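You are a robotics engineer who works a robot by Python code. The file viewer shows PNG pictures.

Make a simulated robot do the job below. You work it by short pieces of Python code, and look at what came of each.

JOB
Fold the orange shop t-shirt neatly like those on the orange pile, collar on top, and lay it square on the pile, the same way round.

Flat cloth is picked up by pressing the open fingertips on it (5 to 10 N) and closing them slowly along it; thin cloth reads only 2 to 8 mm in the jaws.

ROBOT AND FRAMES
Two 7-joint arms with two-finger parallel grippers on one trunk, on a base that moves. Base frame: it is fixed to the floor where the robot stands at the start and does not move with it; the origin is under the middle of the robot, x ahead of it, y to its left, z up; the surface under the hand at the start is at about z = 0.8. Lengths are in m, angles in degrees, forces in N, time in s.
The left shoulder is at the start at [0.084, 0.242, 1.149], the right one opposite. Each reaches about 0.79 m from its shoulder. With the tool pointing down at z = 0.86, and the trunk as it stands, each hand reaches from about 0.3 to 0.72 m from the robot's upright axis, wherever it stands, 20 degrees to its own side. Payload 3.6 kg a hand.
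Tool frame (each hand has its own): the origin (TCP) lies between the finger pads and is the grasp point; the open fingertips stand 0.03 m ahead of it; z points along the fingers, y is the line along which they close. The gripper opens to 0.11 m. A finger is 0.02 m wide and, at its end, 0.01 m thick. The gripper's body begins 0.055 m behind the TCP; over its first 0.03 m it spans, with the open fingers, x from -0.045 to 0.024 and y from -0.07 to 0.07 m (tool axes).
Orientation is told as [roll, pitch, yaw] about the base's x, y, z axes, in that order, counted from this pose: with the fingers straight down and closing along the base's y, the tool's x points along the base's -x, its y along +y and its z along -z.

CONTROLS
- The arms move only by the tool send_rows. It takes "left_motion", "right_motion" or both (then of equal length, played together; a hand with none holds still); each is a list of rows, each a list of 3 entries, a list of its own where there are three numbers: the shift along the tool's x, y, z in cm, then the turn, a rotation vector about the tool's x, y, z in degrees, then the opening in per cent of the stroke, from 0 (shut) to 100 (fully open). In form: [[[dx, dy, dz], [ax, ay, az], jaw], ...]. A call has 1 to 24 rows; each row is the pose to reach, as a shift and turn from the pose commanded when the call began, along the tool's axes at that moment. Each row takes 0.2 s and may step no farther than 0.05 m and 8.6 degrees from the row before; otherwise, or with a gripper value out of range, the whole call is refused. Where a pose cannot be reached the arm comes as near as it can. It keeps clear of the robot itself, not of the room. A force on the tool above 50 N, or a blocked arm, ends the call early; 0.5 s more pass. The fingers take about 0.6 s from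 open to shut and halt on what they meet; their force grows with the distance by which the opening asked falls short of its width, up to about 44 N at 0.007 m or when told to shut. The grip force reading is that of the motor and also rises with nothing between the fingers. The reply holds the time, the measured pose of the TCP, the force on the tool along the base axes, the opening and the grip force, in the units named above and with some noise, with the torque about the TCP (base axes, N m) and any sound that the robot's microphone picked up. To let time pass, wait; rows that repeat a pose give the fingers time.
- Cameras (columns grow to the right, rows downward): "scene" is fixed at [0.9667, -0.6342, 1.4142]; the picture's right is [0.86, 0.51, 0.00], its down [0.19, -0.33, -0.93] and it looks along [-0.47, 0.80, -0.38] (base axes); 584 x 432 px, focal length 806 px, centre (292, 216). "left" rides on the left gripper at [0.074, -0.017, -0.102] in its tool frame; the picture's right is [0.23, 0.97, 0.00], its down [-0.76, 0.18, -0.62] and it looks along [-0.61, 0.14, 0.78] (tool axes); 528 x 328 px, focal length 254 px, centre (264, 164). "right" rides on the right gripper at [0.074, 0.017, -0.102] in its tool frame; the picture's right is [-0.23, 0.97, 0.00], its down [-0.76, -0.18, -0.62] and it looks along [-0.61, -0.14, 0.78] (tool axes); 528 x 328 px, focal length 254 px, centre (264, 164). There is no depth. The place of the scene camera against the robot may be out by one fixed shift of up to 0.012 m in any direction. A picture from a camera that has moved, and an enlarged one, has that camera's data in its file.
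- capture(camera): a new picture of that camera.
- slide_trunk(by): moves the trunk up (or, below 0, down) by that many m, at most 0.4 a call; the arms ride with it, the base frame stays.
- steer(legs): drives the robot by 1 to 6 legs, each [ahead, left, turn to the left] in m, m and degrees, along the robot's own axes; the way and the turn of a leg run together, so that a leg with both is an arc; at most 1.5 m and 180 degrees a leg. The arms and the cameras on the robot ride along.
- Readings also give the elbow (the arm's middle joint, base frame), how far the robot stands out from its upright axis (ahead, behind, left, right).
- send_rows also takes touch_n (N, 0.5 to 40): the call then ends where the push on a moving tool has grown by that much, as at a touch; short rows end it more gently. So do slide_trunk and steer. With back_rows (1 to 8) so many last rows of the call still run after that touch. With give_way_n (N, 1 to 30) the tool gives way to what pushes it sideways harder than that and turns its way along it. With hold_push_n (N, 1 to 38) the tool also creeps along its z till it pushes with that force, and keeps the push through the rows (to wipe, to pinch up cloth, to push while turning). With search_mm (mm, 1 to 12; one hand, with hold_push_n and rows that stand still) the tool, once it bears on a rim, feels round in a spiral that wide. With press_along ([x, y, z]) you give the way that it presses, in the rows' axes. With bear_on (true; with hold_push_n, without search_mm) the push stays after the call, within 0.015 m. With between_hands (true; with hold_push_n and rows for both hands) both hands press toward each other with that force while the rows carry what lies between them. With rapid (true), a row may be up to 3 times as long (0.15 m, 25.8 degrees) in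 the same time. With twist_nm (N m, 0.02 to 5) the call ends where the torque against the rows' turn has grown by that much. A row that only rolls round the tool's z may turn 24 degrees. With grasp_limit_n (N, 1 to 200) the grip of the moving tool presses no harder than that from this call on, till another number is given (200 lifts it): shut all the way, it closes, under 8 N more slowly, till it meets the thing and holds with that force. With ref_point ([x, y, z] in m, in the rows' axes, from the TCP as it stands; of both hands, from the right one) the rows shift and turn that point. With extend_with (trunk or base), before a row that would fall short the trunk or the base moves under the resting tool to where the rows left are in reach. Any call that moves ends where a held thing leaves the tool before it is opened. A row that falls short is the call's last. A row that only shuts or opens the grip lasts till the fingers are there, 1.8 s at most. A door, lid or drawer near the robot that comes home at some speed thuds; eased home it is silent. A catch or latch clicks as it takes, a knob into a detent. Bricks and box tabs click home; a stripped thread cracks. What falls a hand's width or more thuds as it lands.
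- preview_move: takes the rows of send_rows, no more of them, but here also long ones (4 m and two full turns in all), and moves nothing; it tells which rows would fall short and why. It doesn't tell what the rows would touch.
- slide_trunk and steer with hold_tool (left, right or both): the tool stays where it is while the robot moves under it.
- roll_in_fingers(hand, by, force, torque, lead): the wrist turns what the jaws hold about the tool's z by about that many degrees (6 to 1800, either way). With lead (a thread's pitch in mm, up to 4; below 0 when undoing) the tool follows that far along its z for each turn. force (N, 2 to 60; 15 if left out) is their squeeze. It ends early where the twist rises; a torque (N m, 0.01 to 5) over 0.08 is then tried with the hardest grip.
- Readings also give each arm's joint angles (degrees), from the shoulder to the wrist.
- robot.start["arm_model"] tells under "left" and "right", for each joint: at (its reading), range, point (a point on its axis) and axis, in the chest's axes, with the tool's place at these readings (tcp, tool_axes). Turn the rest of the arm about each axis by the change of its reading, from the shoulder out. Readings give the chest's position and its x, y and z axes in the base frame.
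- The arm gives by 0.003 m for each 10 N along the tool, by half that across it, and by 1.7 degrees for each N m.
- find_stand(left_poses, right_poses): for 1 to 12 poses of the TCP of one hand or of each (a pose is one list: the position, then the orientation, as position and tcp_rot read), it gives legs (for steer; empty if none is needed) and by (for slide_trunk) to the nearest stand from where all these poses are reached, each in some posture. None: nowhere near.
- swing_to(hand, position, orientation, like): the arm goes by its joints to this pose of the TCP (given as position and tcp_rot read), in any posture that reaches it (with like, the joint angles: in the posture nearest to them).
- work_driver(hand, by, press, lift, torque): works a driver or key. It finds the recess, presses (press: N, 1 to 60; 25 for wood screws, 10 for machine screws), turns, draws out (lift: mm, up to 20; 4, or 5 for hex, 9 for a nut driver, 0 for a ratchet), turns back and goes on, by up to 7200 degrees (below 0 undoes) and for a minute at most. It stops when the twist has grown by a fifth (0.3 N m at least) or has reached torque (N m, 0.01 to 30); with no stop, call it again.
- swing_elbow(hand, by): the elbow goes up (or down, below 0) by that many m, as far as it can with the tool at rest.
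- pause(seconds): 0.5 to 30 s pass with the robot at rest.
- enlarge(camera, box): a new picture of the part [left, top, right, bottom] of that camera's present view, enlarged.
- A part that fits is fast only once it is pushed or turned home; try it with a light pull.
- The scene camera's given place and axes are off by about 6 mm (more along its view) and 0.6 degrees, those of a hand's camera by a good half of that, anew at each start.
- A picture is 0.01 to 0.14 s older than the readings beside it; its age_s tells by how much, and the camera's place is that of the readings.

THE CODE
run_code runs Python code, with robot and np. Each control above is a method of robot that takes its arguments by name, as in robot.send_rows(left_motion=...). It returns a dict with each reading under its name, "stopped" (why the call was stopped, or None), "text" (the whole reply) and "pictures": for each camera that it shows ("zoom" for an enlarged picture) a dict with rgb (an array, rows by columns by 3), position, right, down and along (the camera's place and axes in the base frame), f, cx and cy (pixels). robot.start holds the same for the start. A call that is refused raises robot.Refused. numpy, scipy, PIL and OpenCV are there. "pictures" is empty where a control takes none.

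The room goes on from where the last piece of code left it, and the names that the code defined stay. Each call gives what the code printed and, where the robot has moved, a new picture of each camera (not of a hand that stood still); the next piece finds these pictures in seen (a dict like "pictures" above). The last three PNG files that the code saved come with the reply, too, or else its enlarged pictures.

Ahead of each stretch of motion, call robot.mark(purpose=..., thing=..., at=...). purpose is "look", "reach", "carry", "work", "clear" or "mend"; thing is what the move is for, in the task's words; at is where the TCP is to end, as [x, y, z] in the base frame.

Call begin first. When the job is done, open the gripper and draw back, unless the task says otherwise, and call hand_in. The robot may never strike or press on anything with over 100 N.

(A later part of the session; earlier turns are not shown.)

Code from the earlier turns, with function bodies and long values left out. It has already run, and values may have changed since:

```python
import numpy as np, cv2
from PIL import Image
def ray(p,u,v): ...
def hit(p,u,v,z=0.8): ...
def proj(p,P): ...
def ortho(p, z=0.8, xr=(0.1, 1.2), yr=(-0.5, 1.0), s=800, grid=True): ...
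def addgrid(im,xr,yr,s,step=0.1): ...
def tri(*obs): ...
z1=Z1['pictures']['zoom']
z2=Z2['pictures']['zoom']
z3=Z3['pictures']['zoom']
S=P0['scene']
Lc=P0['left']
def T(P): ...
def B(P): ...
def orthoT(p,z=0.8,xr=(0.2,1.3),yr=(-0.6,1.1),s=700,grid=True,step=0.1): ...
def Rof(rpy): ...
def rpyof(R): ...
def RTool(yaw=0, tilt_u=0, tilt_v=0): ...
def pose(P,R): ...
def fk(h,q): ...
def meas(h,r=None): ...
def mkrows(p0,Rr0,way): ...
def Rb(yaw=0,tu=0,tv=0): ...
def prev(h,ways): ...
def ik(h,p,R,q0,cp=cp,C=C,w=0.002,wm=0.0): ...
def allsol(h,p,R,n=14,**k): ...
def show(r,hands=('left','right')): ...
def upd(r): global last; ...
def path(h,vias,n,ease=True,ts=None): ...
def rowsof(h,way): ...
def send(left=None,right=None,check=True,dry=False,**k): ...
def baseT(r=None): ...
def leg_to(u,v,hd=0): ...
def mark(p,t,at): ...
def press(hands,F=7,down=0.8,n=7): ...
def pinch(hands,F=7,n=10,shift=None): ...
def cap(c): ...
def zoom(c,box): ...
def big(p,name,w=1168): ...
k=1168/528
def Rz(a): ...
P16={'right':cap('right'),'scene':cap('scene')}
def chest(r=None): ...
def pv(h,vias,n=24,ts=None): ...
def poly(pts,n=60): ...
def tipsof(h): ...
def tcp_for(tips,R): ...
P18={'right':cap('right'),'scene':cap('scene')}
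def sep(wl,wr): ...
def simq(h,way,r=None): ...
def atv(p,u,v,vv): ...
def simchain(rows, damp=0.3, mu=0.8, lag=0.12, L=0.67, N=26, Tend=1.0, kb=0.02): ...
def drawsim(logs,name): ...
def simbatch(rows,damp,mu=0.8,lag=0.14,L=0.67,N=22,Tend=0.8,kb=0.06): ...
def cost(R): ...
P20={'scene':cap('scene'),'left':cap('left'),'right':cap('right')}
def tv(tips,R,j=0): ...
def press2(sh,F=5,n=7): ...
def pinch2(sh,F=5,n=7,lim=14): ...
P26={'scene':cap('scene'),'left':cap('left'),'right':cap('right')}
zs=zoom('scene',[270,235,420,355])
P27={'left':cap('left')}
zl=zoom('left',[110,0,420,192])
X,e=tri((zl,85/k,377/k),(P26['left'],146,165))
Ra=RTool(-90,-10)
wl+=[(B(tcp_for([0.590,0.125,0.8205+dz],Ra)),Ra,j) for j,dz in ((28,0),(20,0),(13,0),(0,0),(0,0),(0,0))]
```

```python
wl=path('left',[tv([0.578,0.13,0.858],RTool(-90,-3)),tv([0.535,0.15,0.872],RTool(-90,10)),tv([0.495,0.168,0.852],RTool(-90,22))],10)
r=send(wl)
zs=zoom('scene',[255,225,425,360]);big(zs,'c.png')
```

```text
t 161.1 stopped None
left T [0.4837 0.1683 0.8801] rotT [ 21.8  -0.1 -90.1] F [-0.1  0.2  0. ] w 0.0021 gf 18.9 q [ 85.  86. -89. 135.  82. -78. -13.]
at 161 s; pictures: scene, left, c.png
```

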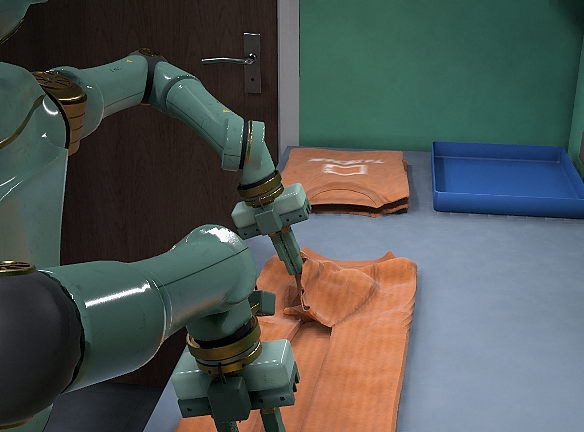

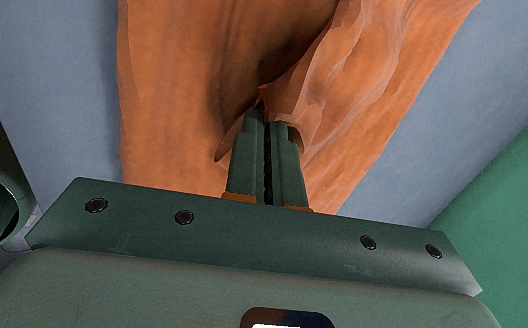

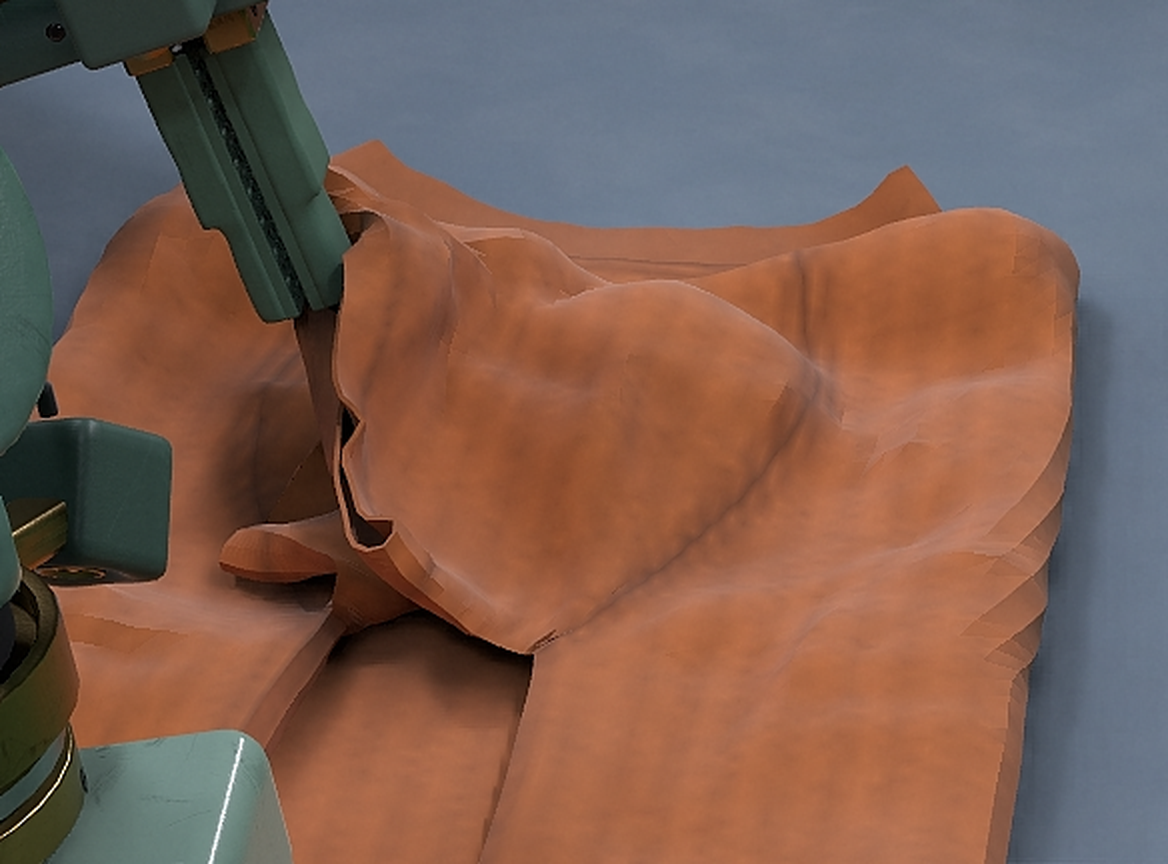

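```python
Ra=RTool(-90,20)
wl=path('left',[tv([0.470,0.172,0.823],Ra)],4)
wl+=[(B(tcp_for([0.460,0.172,0.825],Ra)),Ra,j) for j in (12,22,26)]
for d in (0.008,0.022,0.04,0.06):
    Rx=RTool(-90,20-d*250);wl.append((B(tcp_for([0.460-0.2*d,0.172,0.825+d],Rx)),Rx,28))
r=send(wl)
zs=zoom('scene',[255,225,425,360]);big(zs,'c.png')
```

```text
t 163.8 stopped None
left T [0.4453 0.1729 0.9154] rotT [  5.   -0.2 -89.7] F [-0.3 -0.1 -0.1] w 0.0315 gf 0.1 q [  89.   86.  -82.  133.  114. -101.  -11.]
at 164 s; pictures: scene, left, c.png
```

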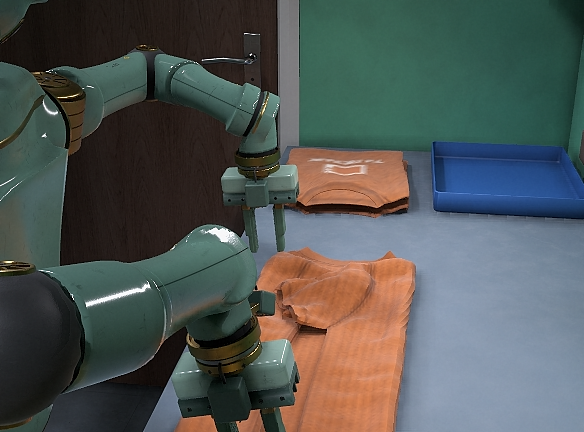

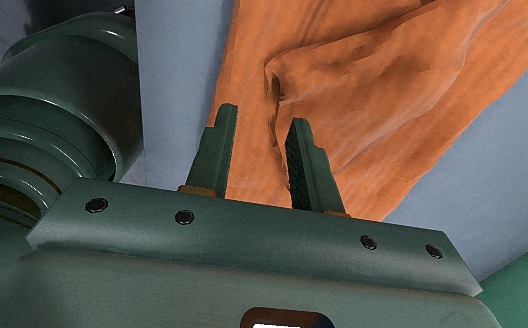

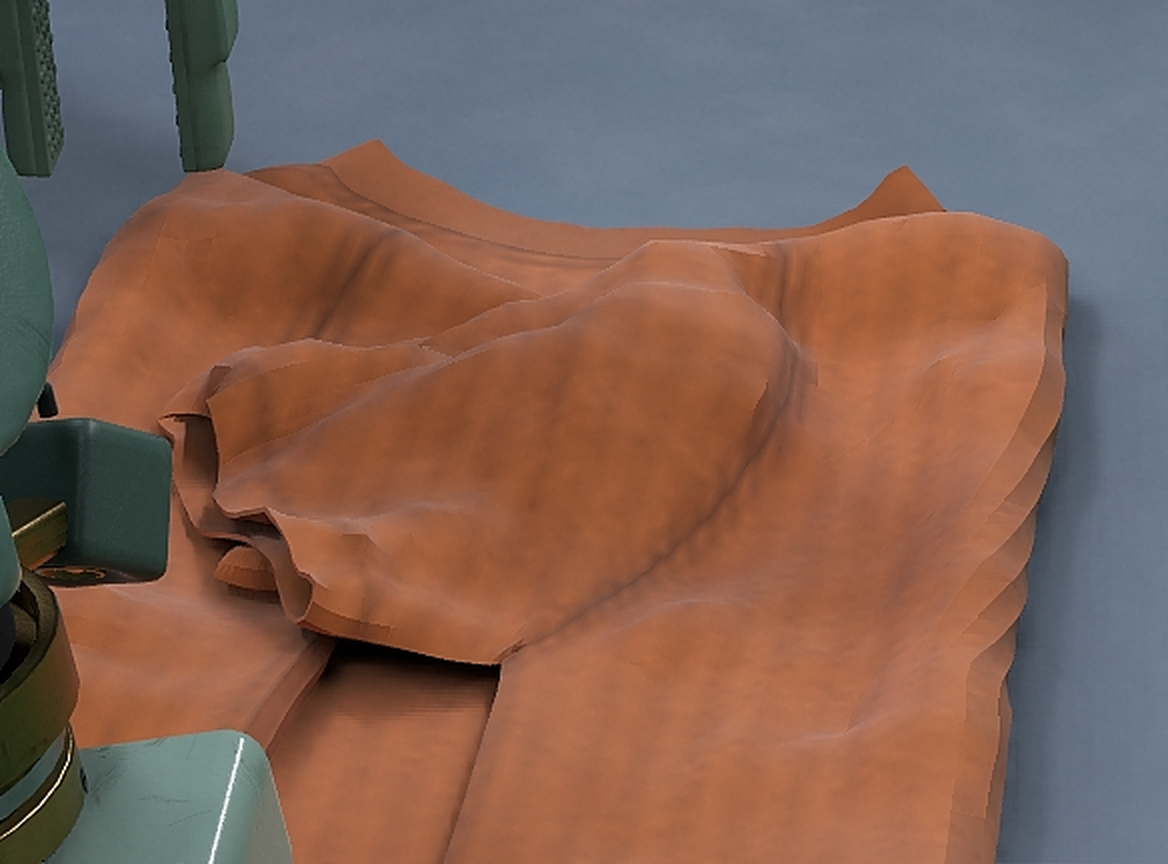

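```python
p16=P16['right']
def from_zoom(px,box=(130,0,430,186)): return (box[0]+px[0]*300/1168, box[1]+px[1]*300/1168-0.2)
big(cv2.resize(p16['rgb'][5:70,150:225],None,fx=14,fy=14,interpolation=cv2.INTER_CUBIC),'a.png',1050)
tcn=from_zoom((107,127));print('table corner hand',T(hit(p16,*tcn,0.80)),'scene',T(hit(z1,93,59,0.80)))
# scene-camera shift from shared points
pairs=[((z1,160,277),(z2,380,48)),((z1,421,285),(z2,337,238)),((z1,157,309),(z2,363,44)),((z1,416,321),(z2,317,227)),((z3,193,250),(Lc,185,65)),((z3,113,256),(Lc,164.5,37)),((z3,517,75),(z2,136,291)),((z1,93,59),(p16,*tcn))]
def shifted(p,s): q=dict(p);q['position']=np.array(p['position'])+B(s);return q
def res(s):
    out=[]
    for a_,b_ in pairs:
        X,e=tri((shifted(a_[0],s),a_[1],a_[2]),b_);out.append(e[0]*2)
    return np.array(out)
for su in (0,-0.005,-0.010,-0.014): print(su,res([su,0,0]))
for su in (-0.006,-0.010):
    zz=shifted(z1,[su,0,0])
    for nm,a_,b_ in [('table',(93,59),(107,127)),('back',(104,72),(143,103)),('shoulder',(53,232),(243,195)),('bot shoulder',(57,266),(255,228))]:
        X,e=tri((zz,*a_),(p16,*from_zoom(b_)));print(su,nm,T(X),e)
    for a_,b_ in pairs[:4]: print(T(tri((zz,a_[1],a_[2]),b_)[0]))
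X,e=tri((shifted(S,[-0.008,0,0]),202,61),(P18['right'],47,75));print('handle end',T(X),e)
X,e=tri((shifted(S,[-0.008,0,0]),252,79),(P18['right'],96,76));print('keyhole',T(X),e)
print('door foot',T(hit(P20['scene'],35,380,0.0)),T(hit(P20['scene'],165,386,0.0)))
```

```text
table corner hand [0.3628 0.9895 0.8   ] scene [0.3611 0.9907 0.8   ]
0 [0.0114 0.0114 0.0096 0.0122 0.0054 0.0062 0.0118 0.001 ]
-0.005 [0.007  0.0078 0.0052 0.0084 0.0006 0.0014 0.0078 0.0036]
-0.01 [0.0026 0.004  0.0008 0.0046 0.0042 0.0034 0.004  0.0062]
-0.014 [0.0008 0.0012 0.0026 0.0016 0.008  0.0074 0.001  0.0084]
-0.006 table [0.3607 0.9608 0.8076] [0.0021, 0.0021]
-0.006 back [0.3874 0.8319 0.8396] [0.0024, 0.0024]
-0.006 shoulder [0.3977 0.5611 0.8333] [0.0009, 0.0009]
-0.006 bot shoulder [0.3981 0.5695 0.811 ] [0.0004, 0.0004]
[0.4574 0.5415 0.8169]
[0.6002 0.5513 0.8155]
[0.4568 0.5402 0.7988]
[0.5982 0.5443 0.7968]
-0.01 table [0.3596 0.945  0.8116] [0.0031, 0.0031]
-0.01 back [0.3859 0.818  0.8432] [0.0034, 0.0034]
-0.01 shoulder [0.3959 0.5483 0.8376] [0.0015, 0.0015]
-0.01 bot shoulder [0.3964 0.5562 0.8158] [0.0001, 0.0001]
[0.4552 0.5395 0.8186]
[0.5974 0.549  0.8175]
[0.4547 0.5383 0.8004]
[0.5955 0.5421 0.7988]
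handle end [0.2063 0.7492 1.0608] [0.0039, 0.0039]
keyhole [0.268  0.9739 0.9725] [0.0007, 0.0007]
door foot [-0.4339  1.0222  0.    ] [-0.0273  1.0488  0.    ]
at 164 s; pictures: a.png
```

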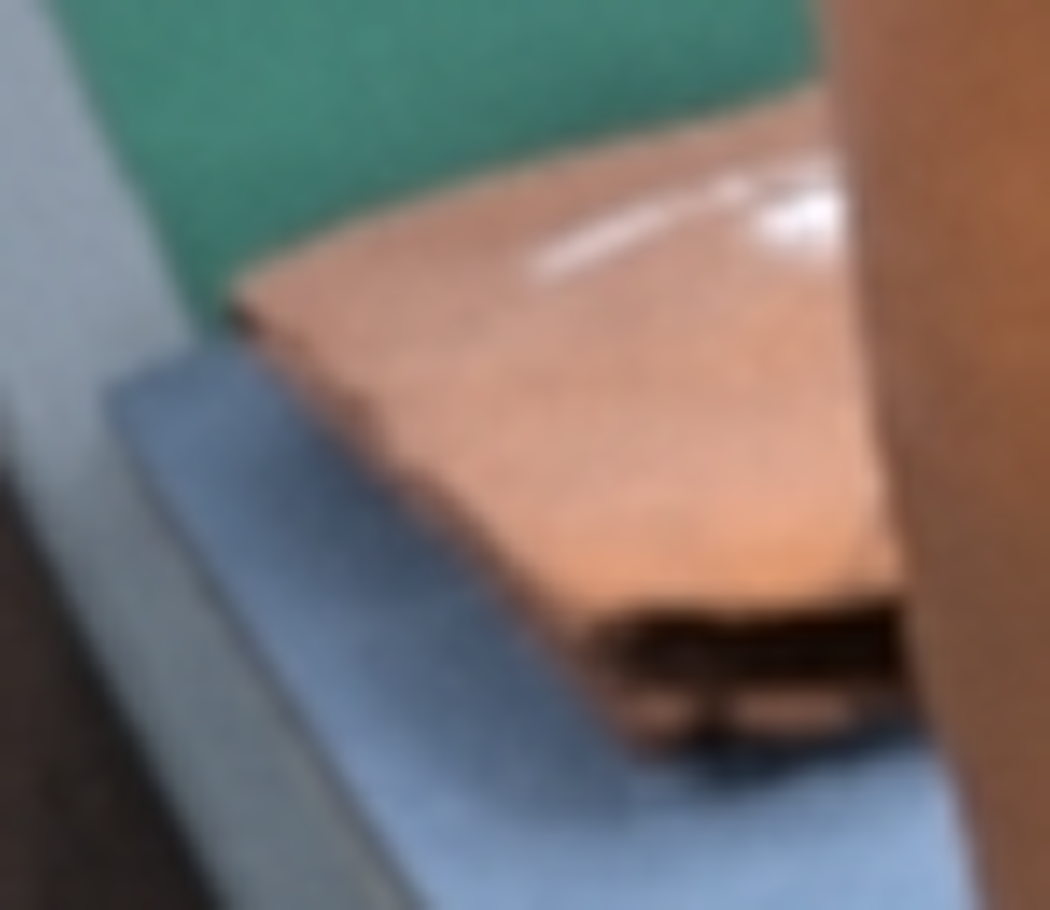

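```python
def emul(P,R,base):
    """pose in table frame for a robot standing at base=(u,v,hd) -> same pose relative to the robot where it stands now"""
    b0=baseT();rel=Rz(-base[2])@(np.array(P,float)-np.array([base[0],base[1],0]))
    return Rz(b0[2])@rel+np.array([b0[0],b0[1],0]), Rz(b0[2]-base[2])@R
def pv2(seq,base,n0=8):
    # seq: list of (left tips,Rl,right tips,Rr)
    out={}
    for h,i in (('left',0),('right',2)):
        pts=[emul(tcp_for(s[i],s[i+1]),s[i+1],base) for s in seq]
        first=pts[0];w=path(h,[(first[0]+np.array([0,0,0.0]),first[1],40)],n0,ease=False)
        out[h]=w+[(B(p),R,40) for p,R in pts[1:]]
    return robot.preview_move(left_motion=rowsof('left',out['left']),right_motion=rowsof('right',out['right']))['text']
for base in [(0.06,-0.19,0),(0.04,-0.19,0),(0.06,-0.24,10),(0.04,-0.24,20)]:
  for yl,yr in [(0,-179),(0,0)]:
    seq=[([0.413,-0.28,0.92],RTool(yl,0,0),[0.617,-0.29,0.92],RTool(yr,0,0))]
    for v,h,t in [(-0.32,0.80,5),(-0.27,0.90,0),(-0.20,0.97,0),(-0.15,1.0,-5),(-0.10,1.0,-10),(-0.08,0.9,-15),(-0.08,0.84,-25)]:
        seq.append(([0.413,v,h],RTool(yl,0,t),[0.617,v-0.01,h],RTool(yr,0,t)))
    print(base,yl,yr,pv2(seq,base))
```

```text
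(0.06, -0.19, 0) 0 -179 right hand would fall short: row 14, 15 (row 14: joint 2 at its end (1 is at the shoulder); short by 0.069 m and 4.0 degrees; no clear posture reaches the last pose from here; it does with the base 0.071 m ahead and 0.071 to the left; it does with the tool turned by [27.0, -9.0, 9.0] degrees about the base axes; with extend_with the robot looks for a place from which the rows are in reach)
(0.06, -0.19, 0) 0 0 right hand would fall short: row 14, 15 (row 14: joint 2, 7 at its end (1 is at the shoulder); short by 0.069 m and 4.0 degrees; no clear posture reaches the last pose from here; it does with the base 0.071 m ahead and 0.071 to the left; it does with the tool turned by [27.0, -10.0, 9.0] degrees about the base axes; with extend_with the robot looks for a place from which the rows are in reach)
(0.04, -0.19, 0) 0 -179 right hand would fall short: row 13, 14, 15 (row 13: joint 2 at its end (1 is at the shoulder); short by 0.013 m and 1.0 degrees; no clear posture reaches the last pose from here; it does with the base 0.071 m ahead and 0.071 to the left; it does with the tool turned by [27.0, -9.0, 9.0] degrees about the base axes; with extend_with the robot looks for a place from which the rows are in reach)
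(0.04, -0.19, 0) 0 0 right hand would fall short: row 13, 14, 15 (row 13: joint 2, 7 at its end (1 is at the shoulder); short by 0.018 m and 2.0 degrees; no clear posture reaches the last pose from here; it does with the base 0.071 m ahead and 0.071 to the left; it does with the tool turned by [27.0, -10.0, 9.0] degrees about the base axes; with extend_with the robot looks for a place from which the rows are in reach)
(0.06, -0.24, 10) 0 -179 right hand would fall short: row 14, 15 (row 14: joint 2 at its end (1 is at the shoulder); short by 0.01 m and 1.0 degrees; the last pose is in reach with the trunk moved by -0.15 m; with extend_with the robot looks for a place from which the rows are in reach)
(0.06, -0.24, 10) 0 0 right hand would fall short: row 14, 15 (row 14: joint 2 at its end (1 is at the shoulder); short by 0.01 m and 1.0 degrees; the last pose is in reach with the trunk moved by -0.15 m; with extend_with the robot looks for a place from which the rows are in reach)
(0.04, -0.24, 20) 0 -179 left hand would fall short: row 9, 10 (row 9: joint 2 at its end (1 is at the shoulder); short by 0.064 m and 3.0 degrees; another posture of the arm reaches the last pose; with extend_with the robot looks for a place from which the rows are in reach)
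(0.04, -0.24, 20) 0 0 left hand would fall short: row 9, 10 (row 9: joint 2 at its end (1 is at the shoulder); short by 0.064 m and 3.0 degrees; another posture of the arm reaches the last pose; with extend_with the robot looks for a place from which the rows are in reach)
at 164 s; pictures: scene
```

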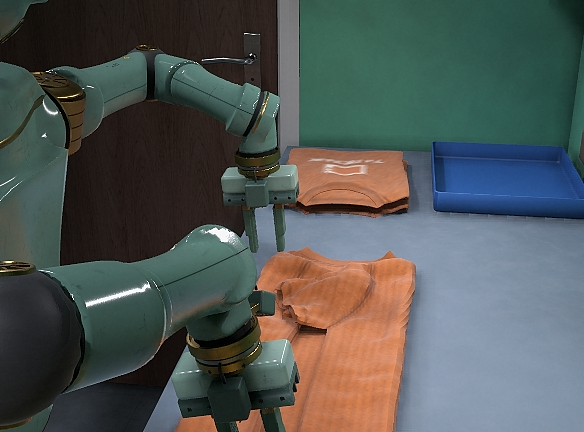

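```python
pr=P26['right']
for px in [(79,146),(207,109),(264,106),(393,76)]: print(px,T(hit(pr,*px,0.808)))
mark('reach','orange t-shirt, both hem corners',[0.413,-0.315,0.83])
RLh=RTool(0,0,5);RRh=RTool(-179,0,5)
wl=path('left',[([0.43,-0.08,0.96],RTool(-45,0,0),33),tv([0.413,-0.305,0.86],RLh,33)],19)
wr=path('right',[([0.60,-0.325,0.93],RTool(-135,0,0),33),tv([0.617,-0.315,0.86],RRh,33)],19)
r=send(wl,wr)
P28={'left':cap('left'),'right':cap('right'),'scene':cap('scene')}
a=orthoT(P28['left'],z=0.803,xr=(0.33,0.73),yr=(-0.42,-0.17),s=2000,step=0.05);b=orthoT(P28['right'],z=0.807,xr=(0.33,0.73),yr=(-0.42,-0.17),s=2000,step=0.05)
Image.fromarray(np.hstack([a,b])).save('a.png')
```

```text
(79, 146) [ 0.3872 -0.3238  0.808 ]
(207, 109) [ 0.4935 -0.3264  0.808 ]
(264, 106) [ 0.5399 -0.3392  0.808 ]
(393, 76) [ 0.6597 -0.3492  0.808 ]
t 168.2 stopped None
left T [ 0.4115 -0.308   0.8879] rotT [ 5.1 -0.2  0.2] F [-0.4  0.4  0.1] w 0.0347 gf 0.0 q [ 110.  -15. -106.   93.  126.  -91.  132.]
right T [ 0.6179 -0.3177  0.8894] rotT [  -4.6   -0.2 -178.8] F [ 0.5 -0.3  0.4] w 0.035 gf 0.0 q [ 102.   30. -100.   89. -114.   91.   30.]
at 168 s; pictures: scene, right, left, a.png
```

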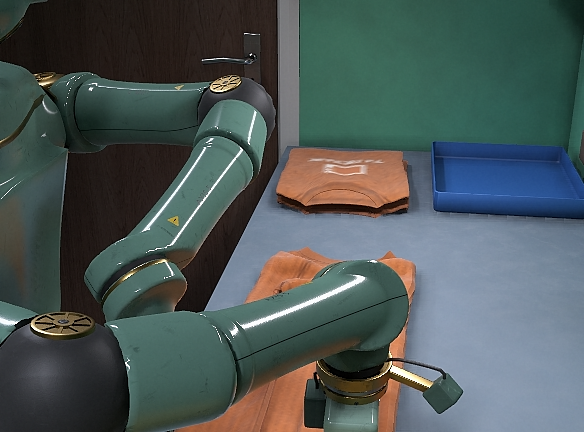

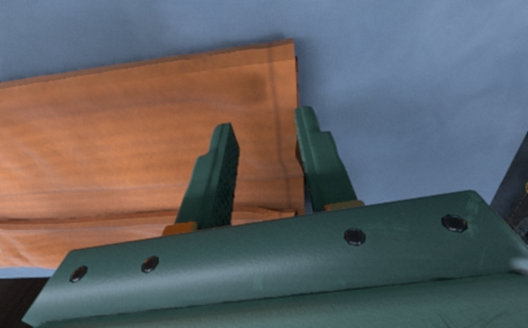

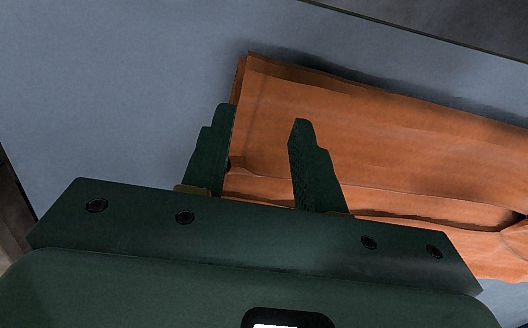

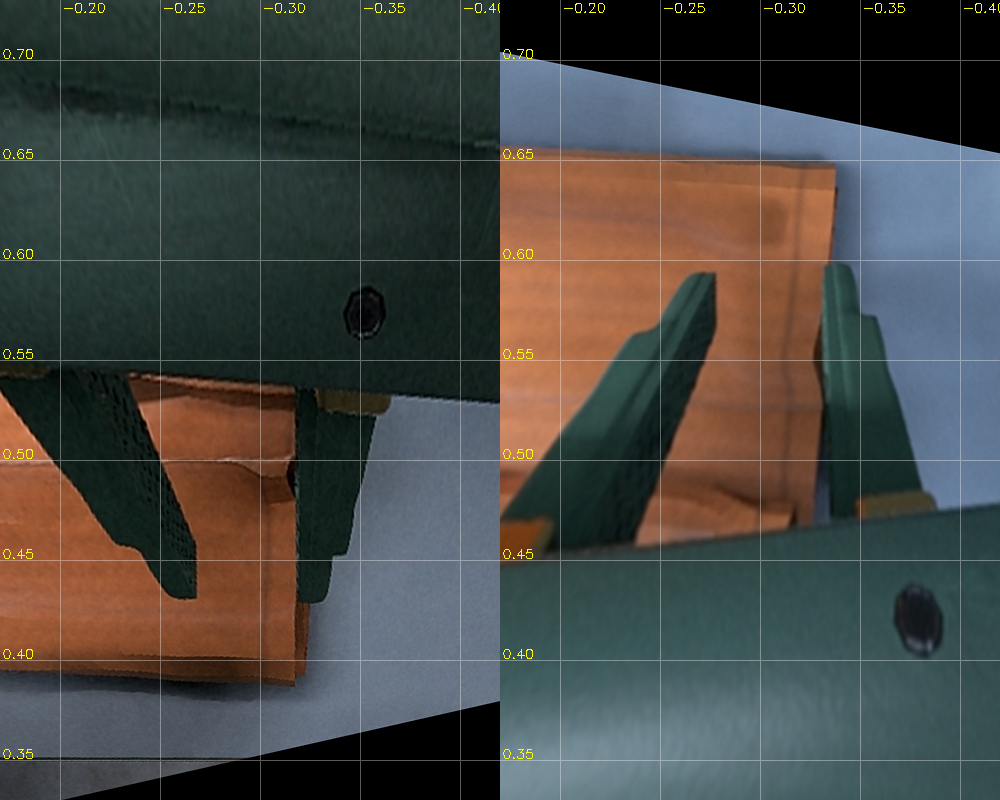

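```python
wl=path('left',[tv([0.415,-0.310,0.812],RLh,36)],5);wr=path('right',[tv([0.620,-0.324,0.816],RRh,36)],5)
r=send(wl,wr)
r=press2({'left':[0,0,-0.005],'right':[0,0,-0.005]},n=6)
r=pinch2({'left':[0,0.016,0],'right':[0,0.016,0]},lim=16)
big(zoom('left',[130,20,410,194]),'a.png');big(zoom('right',[130,20,430,206]),'b.png')
```

```text
t 169.7 stopped None
left T [ 0.4149 -0.313   0.8423] rotT [ 5.1 -0.1 -0.4] F [-0.4  0.1  0.3] w 0.0406 gf 0.0 q [ 104.  -17. -110.   89.  120.  -88.  129.]
right T [ 0.6191 -0.3266  0.8459] rotT [  -5.1    0.1 -179.3] F [ 0.3 -0.6  0.5] w 0.0378 gf 0.0 q [  97.   31. -101.   88. -115.   86.   31.]
t 171.2 stopped None
left T [ 0.4148 -0.3121  0.8291] rotT [ 5.1 -0.2 -0.4] F [0.8 0.9 4.9] w 0.0403 gf 0.0 q [ 103.  -17. -111.   88.  119.  -87.  129.]
right T [ 0.6188 -0.3258  0.8358] rotT [  -5.1    0.2 -179.3] F [-0.2 -0.6  1.3] w 0.0378 gf 0.0 q [  96.   31. -101.   87. -116.   85.   31.]
t 173.8 stopped None
left T [ 0.4144 -0.2962  0.8298] rotT [ 4.9  0.1 -0.3] F [-0.  -0.6  6.2] w 0.0053 gf 12.5 q [ 103.  -14. -112.   92.  118.  -86.  130.]
right T [ 0.6194 -0.3099  0.835 ] rotT [  -5.5    0.3 -179.2] F [-0.5 -1.6  6. ] w 0.0053 gf 14.0 q [  96.   28. -101.   86. -116.   85.   32.]
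at 174 s; pictures: scene, right, left, a.png, b.png
```

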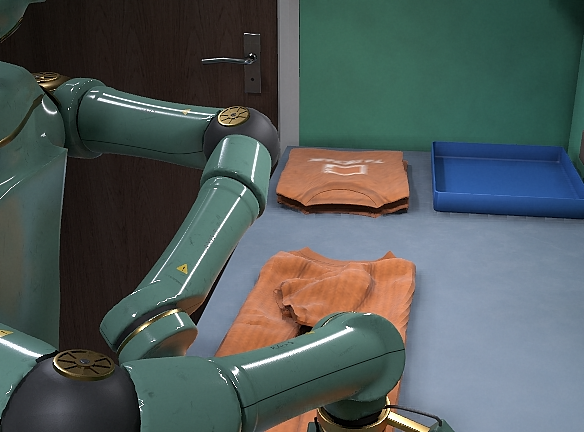

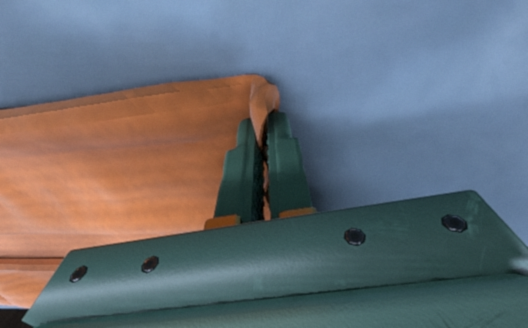

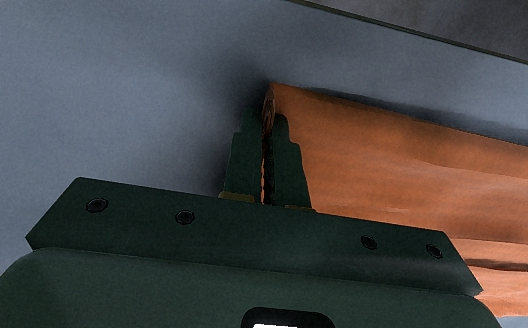

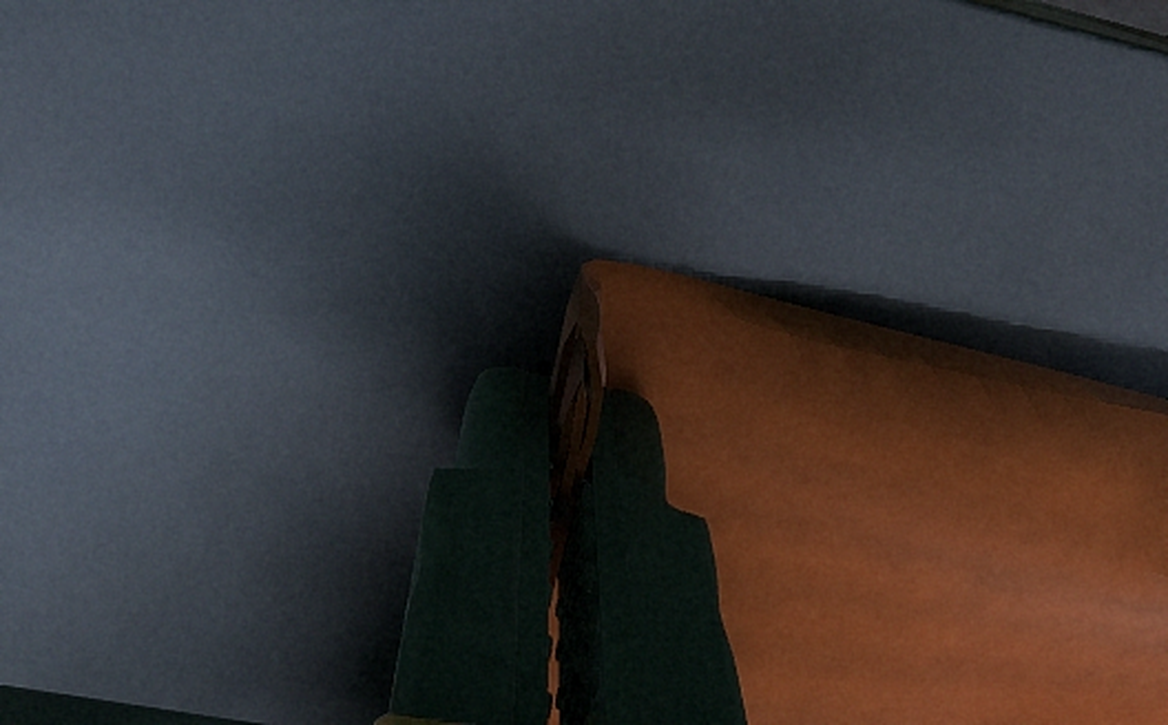

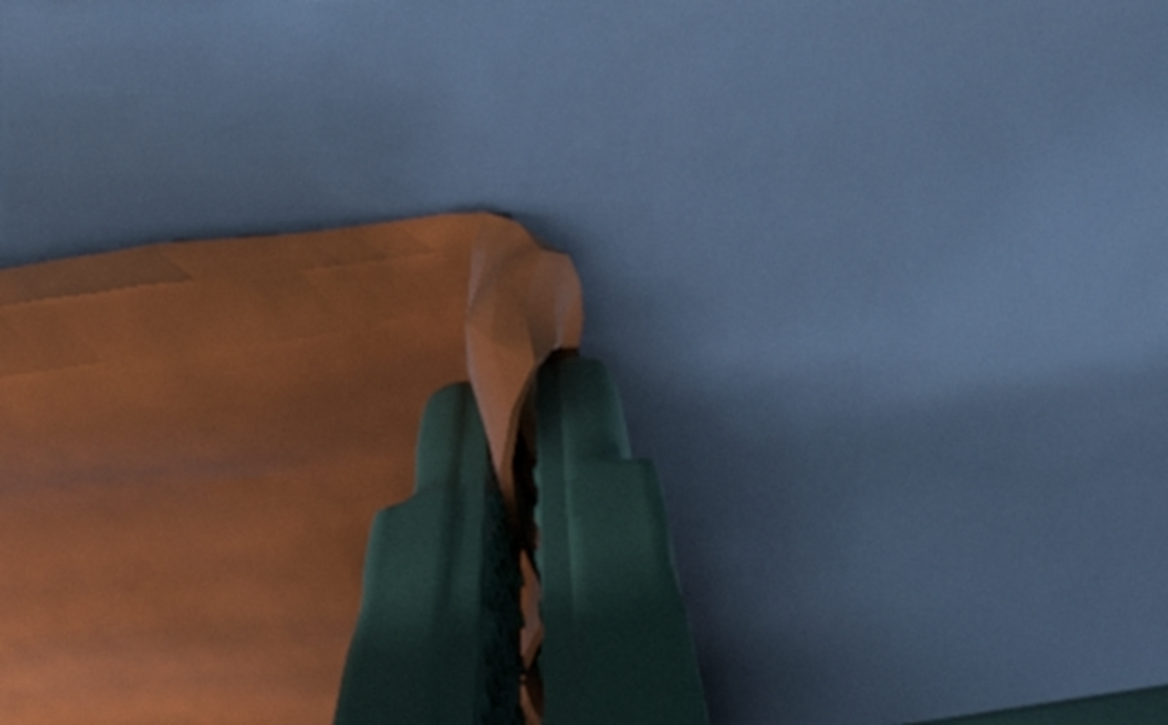

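```python
L0=tipsof('left');R0t=tipsof('right');print(L0,R0t)
ax=np.array([0.058,0.998,0])
def both(pts,n,yl=0,yr=-179,l0=None,r0=None,ts=None,axx=None):
    l0=L0 if l0 is None else l0;r0=R0t if r0 is None else r0;a_=ax if axx is None else axx
    wl=path('left',[tv(l0+d*a_+[0,0,h],RTool(yl,0,t)) for d,h,t in pts],n,ts=ts)
    wr=path('right',[tv(r0+d*a_+[0,0,h],RTool(yr,0,t)) for d,h,t in pts],n,ts=ts)
    return wl,wr
mark('work','orange t-shirt: fold the hem up to the shoulders',[0.45,0.32,0.87])
wl,wr=both([(0.02,0.05,5),(0.08,0.14,5),(0.16,0.215,3)],11)
r=send(wl,wr)
```

```text
[ 0.4144 -0.2937  0.7999] [ 0.6195 -0.307   0.8051]
t 177.2 stopped None
left T [ 0.4244 -0.1355  1.0439] rotT [ 3.1 -0.1 -0. ] F [ 0.5  0.1 -0.4] w 0.0042 gf 19.3 q [ 131.   21.  -97.  121.  146. -100.  126.]
right T [ 0.6293 -0.1477  1.0477] rotT [  -2.8    0.  -179.1] F [ 0.3 -0.1  0.4] w 0.0049 gf 12.6 q [ 118.   -1.  -97.   59. -106.  110.   24.]
at 178 s; pictures: scene, right, left
```

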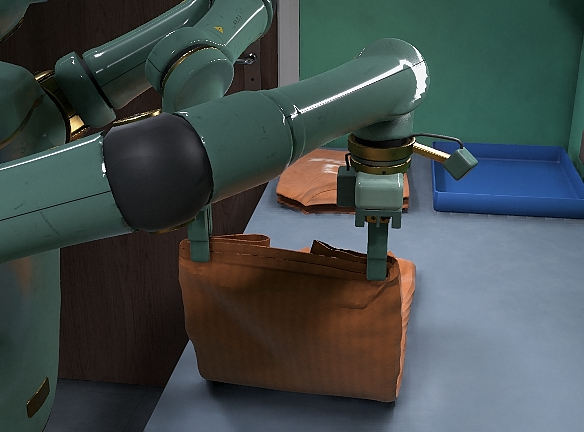

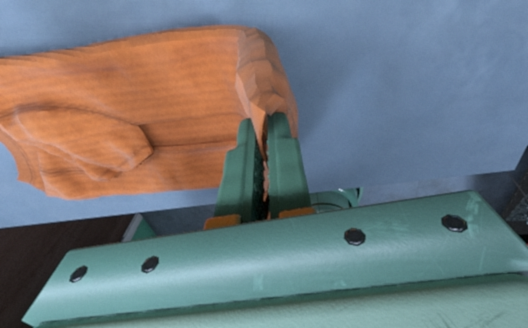

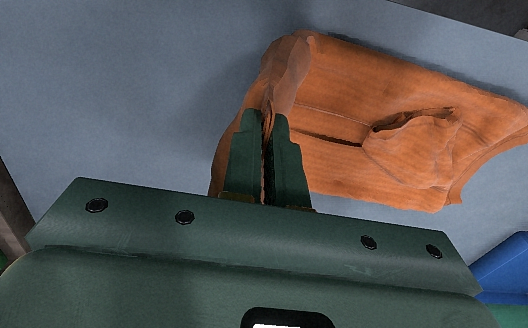

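```python
P29=dict(seen)
b0=baseT()
r=upd(robot.steer(legs=[leg_to(b0[0]+0.017,b0[1]+0.285,b0[2])])); show(r); print(baseT())
P30={'left':cap('left'),'right':cap('right'),'scene':cap('scene')}
a=orthoT(P30['left'],z=0.803,xr=(0.33,0.8),yr=(-0.1,0.95),s=1100,step=0.05);b=orthoT(P30['right'],z=0.807,xr=(0.33,0.8),yr=(-0.1,0.95),s=1100,step=0.05)
Image.fromarray(np.vstack([a,b])).save('a.png')
```

```text
t 180.1 stopped None
left T [0.442  0.1522 1.0434] rotT [ 3.1 -0.1  0.1] F [ 0.4  0.  -0.1] w 0.0042 gf 19.4 q [131.  21. -97. 121. 146. -99. 126.]
right T [0.647  0.1399 1.0472] rotT [  -2.9    0.  -179. ] F [-0.4 -0.2  0.4] w 0.0049 gf 13.7 q [ 118.   -1.  -97.   59. -106.  110.   24.]
[0.0853 0.0964 0.1   ]
at 180 s; pictures: scene, right, left, a.png
```

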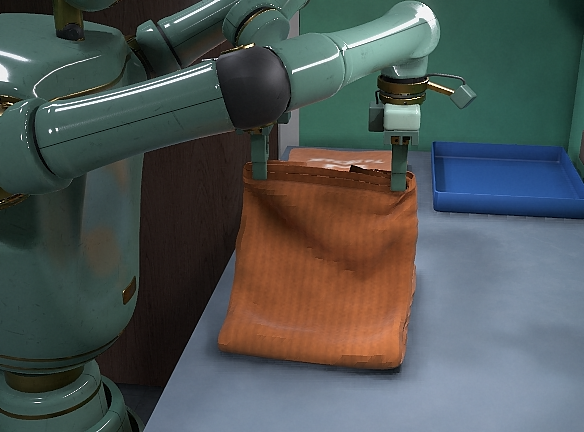

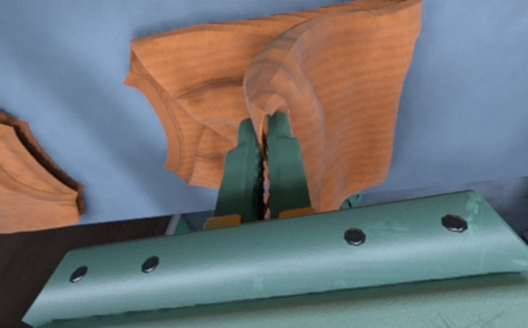

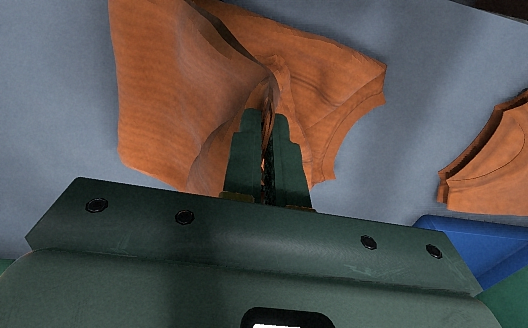

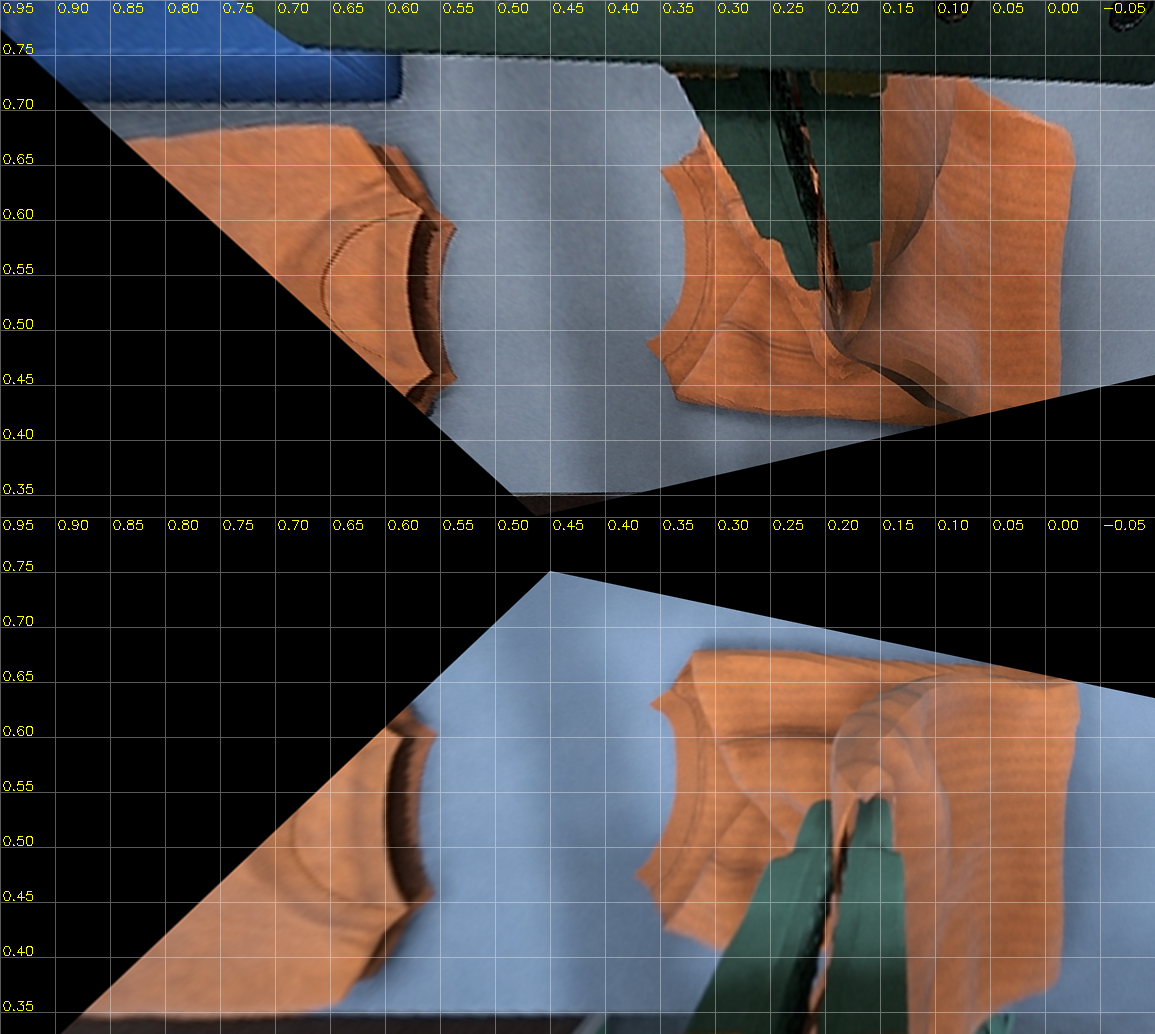

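```python
r=upd(robot.steer(legs=[leg_to(0.11,0.26,6)],hold_tool='both')); show(r); print(baseT())
wl,wr=both([(0.535,0.135,-12),(0.606,0.036,-28)],12)
send(wl,wr,dry=True)
```

```text
t 184.2 stopped None
left T [0.4417 0.1533 1.0431] rotT [3.  0.1 0.3] F [ 0.3 -0.  -0.2] w 0.0042 gf 18.5 q [131. -16. -94.  90. 150. -99. 126.]
right T [0.6471 0.1412 1.0472] rotT [  -2.9    0.1 -179.1] F [-0.2  0.1 -0.1] w 0.0049 gf 12.5 q [ 122.   39.  -99.   97. -108.  110.   27.]
[0.1092 0.2629 6.3   ]
every row is in reach
at 185 s; pictures: scene
```

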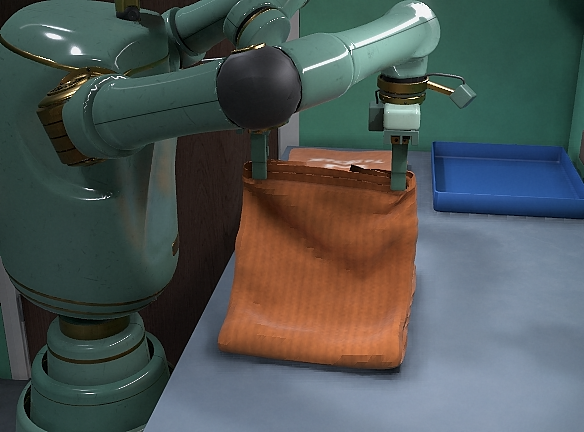

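```python
r=send(wl,wr)
P31={'left':cap('left'),'right':cap('right'),'scene':cap('scene')}
a=orthoT(P31['left'],z=0.81,xr=(0.33,0.75),yr=(-0.1,0.5),s=1300,step=0.05);b=orthoT(P31['right'],z=0.815,xr=(0.33,0.75),yr=(-0.1,0.5),s=1300,step=0.05)
Image.fromarray(np.vstack([a,b])).save('a.png')
Image.fromarray(orthoT(P31['scene'],z=0.803,xr=(0.3,0.8),yr=(-0.2,0.7),s=1200,step=0.05)).save('b.png')
big(zoom('scene',[210,200,450,380]),'c.png')
```

```text
t 187.4 stopped None
left T [0.4488 0.3258 0.8621] rotT [-28.    0.   -0.1] F [-0.2 -0.4  0.1] w 0.0042 gf 19.5 q [  92.   35. -102.  130.   90.  -64.  108.]
right T [0.6539 0.3121 0.868 ] rotT [  28.    -0.5 -179.3] F [-0.3 -0.1  0.9] w 0.0046 gf 17.9 q [ 104.  -14. -120.   50. -117.  116.   27.]
at 187 s; pictures: scene, right, left, a.png, b.png, c.png
```

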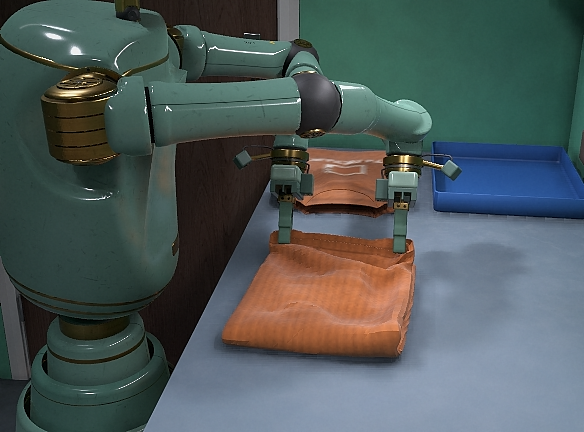

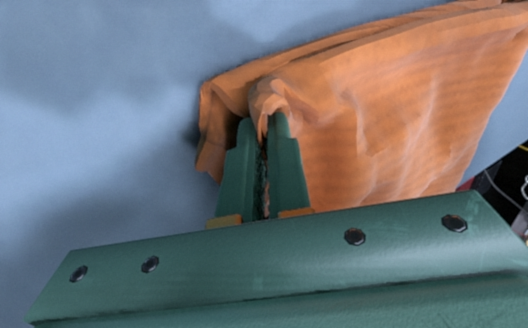

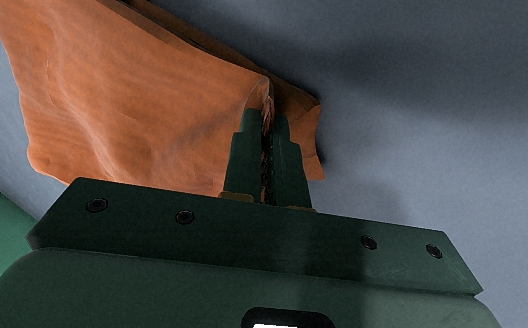

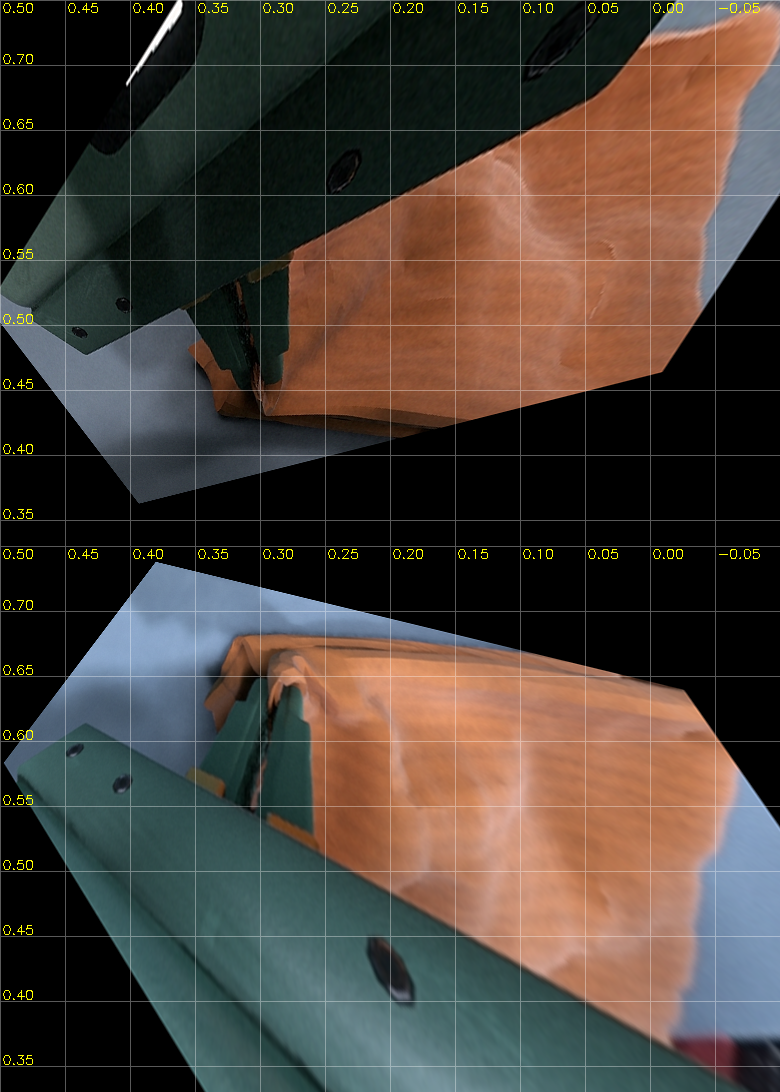

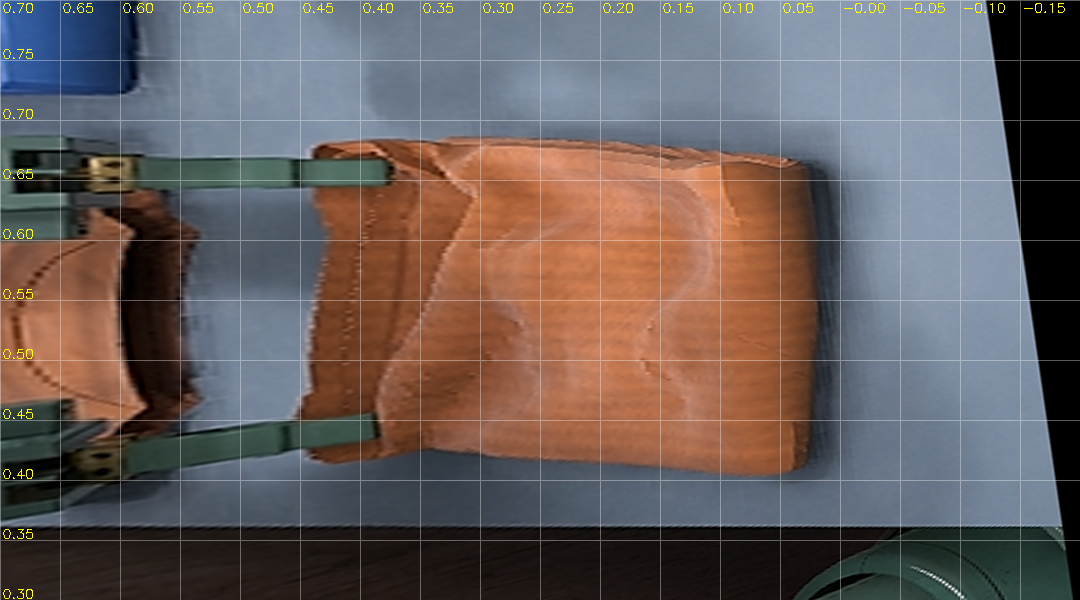

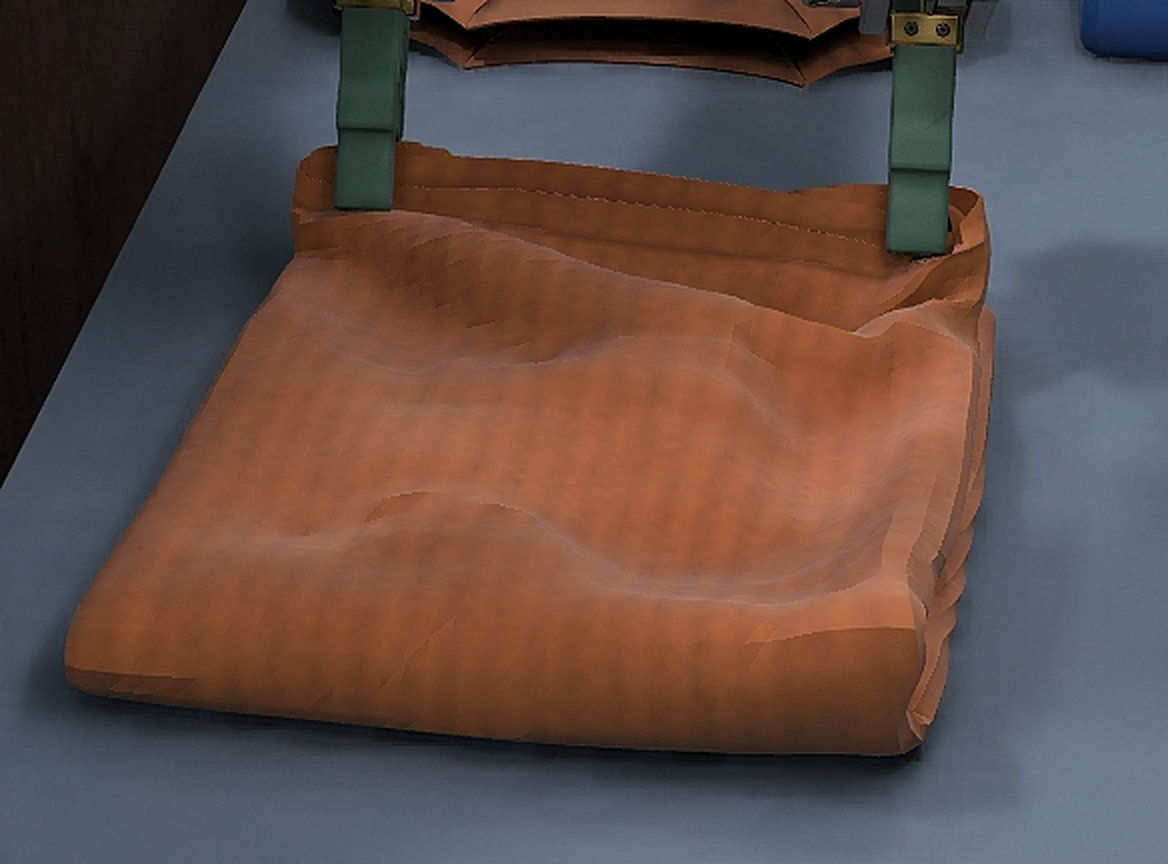

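```python
mark('clear','orange t-shirt, hem',[0.45,0.34,0.93])
wl,wr=both([(0.610,0.031,-30)],2)
for d,h,t,j in [(0.616,0.034,-30,12),(0.623,0.038,-30,24),(0.632,0.040,-29,28),(0.640,0.046,-27,30),(0.643,0.06,-24,30),(0.643,0.08,-20,30),(0.64,0.095,-17,30)]:
    Ra=RTool(0,0,t);Rb2=RTool(-179,0,t)
    wl.append((B(tcp_for(L0+d*ax+[0,0,h],Ra)),Ra,j));wr.append((B(tcp_for(R0t+d*ax+[0,0,h],Rb2)),Rb2,j))
r=send(wl,wr)
P32={'left':cap('left'),'right':cap('right'),'scene':cap('scene')}
zs=zoom('scene',[210,200,450,380]);big(zs,'c.png')
```

```text
t 190.3 stopped None
left T [0.4518 0.3532 0.9244] rotT [-17.   -0.    0.2] F [-0.3  0.3 -0.1] w 0.0339 gf 0.1 q [ 108.   34. -101.  133.  109.  -75.  114.]
right T [0.6573 0.3406 0.9286] rotT [  17.    -0.2 -178.9] F [ 0.1 -0.3  0.2] w 0.0339 gf 0.1 q [ 110.  -10. -109.   54. -116.  115.   28.]
at 190 s; pictures: scene, right, left, c.png
```

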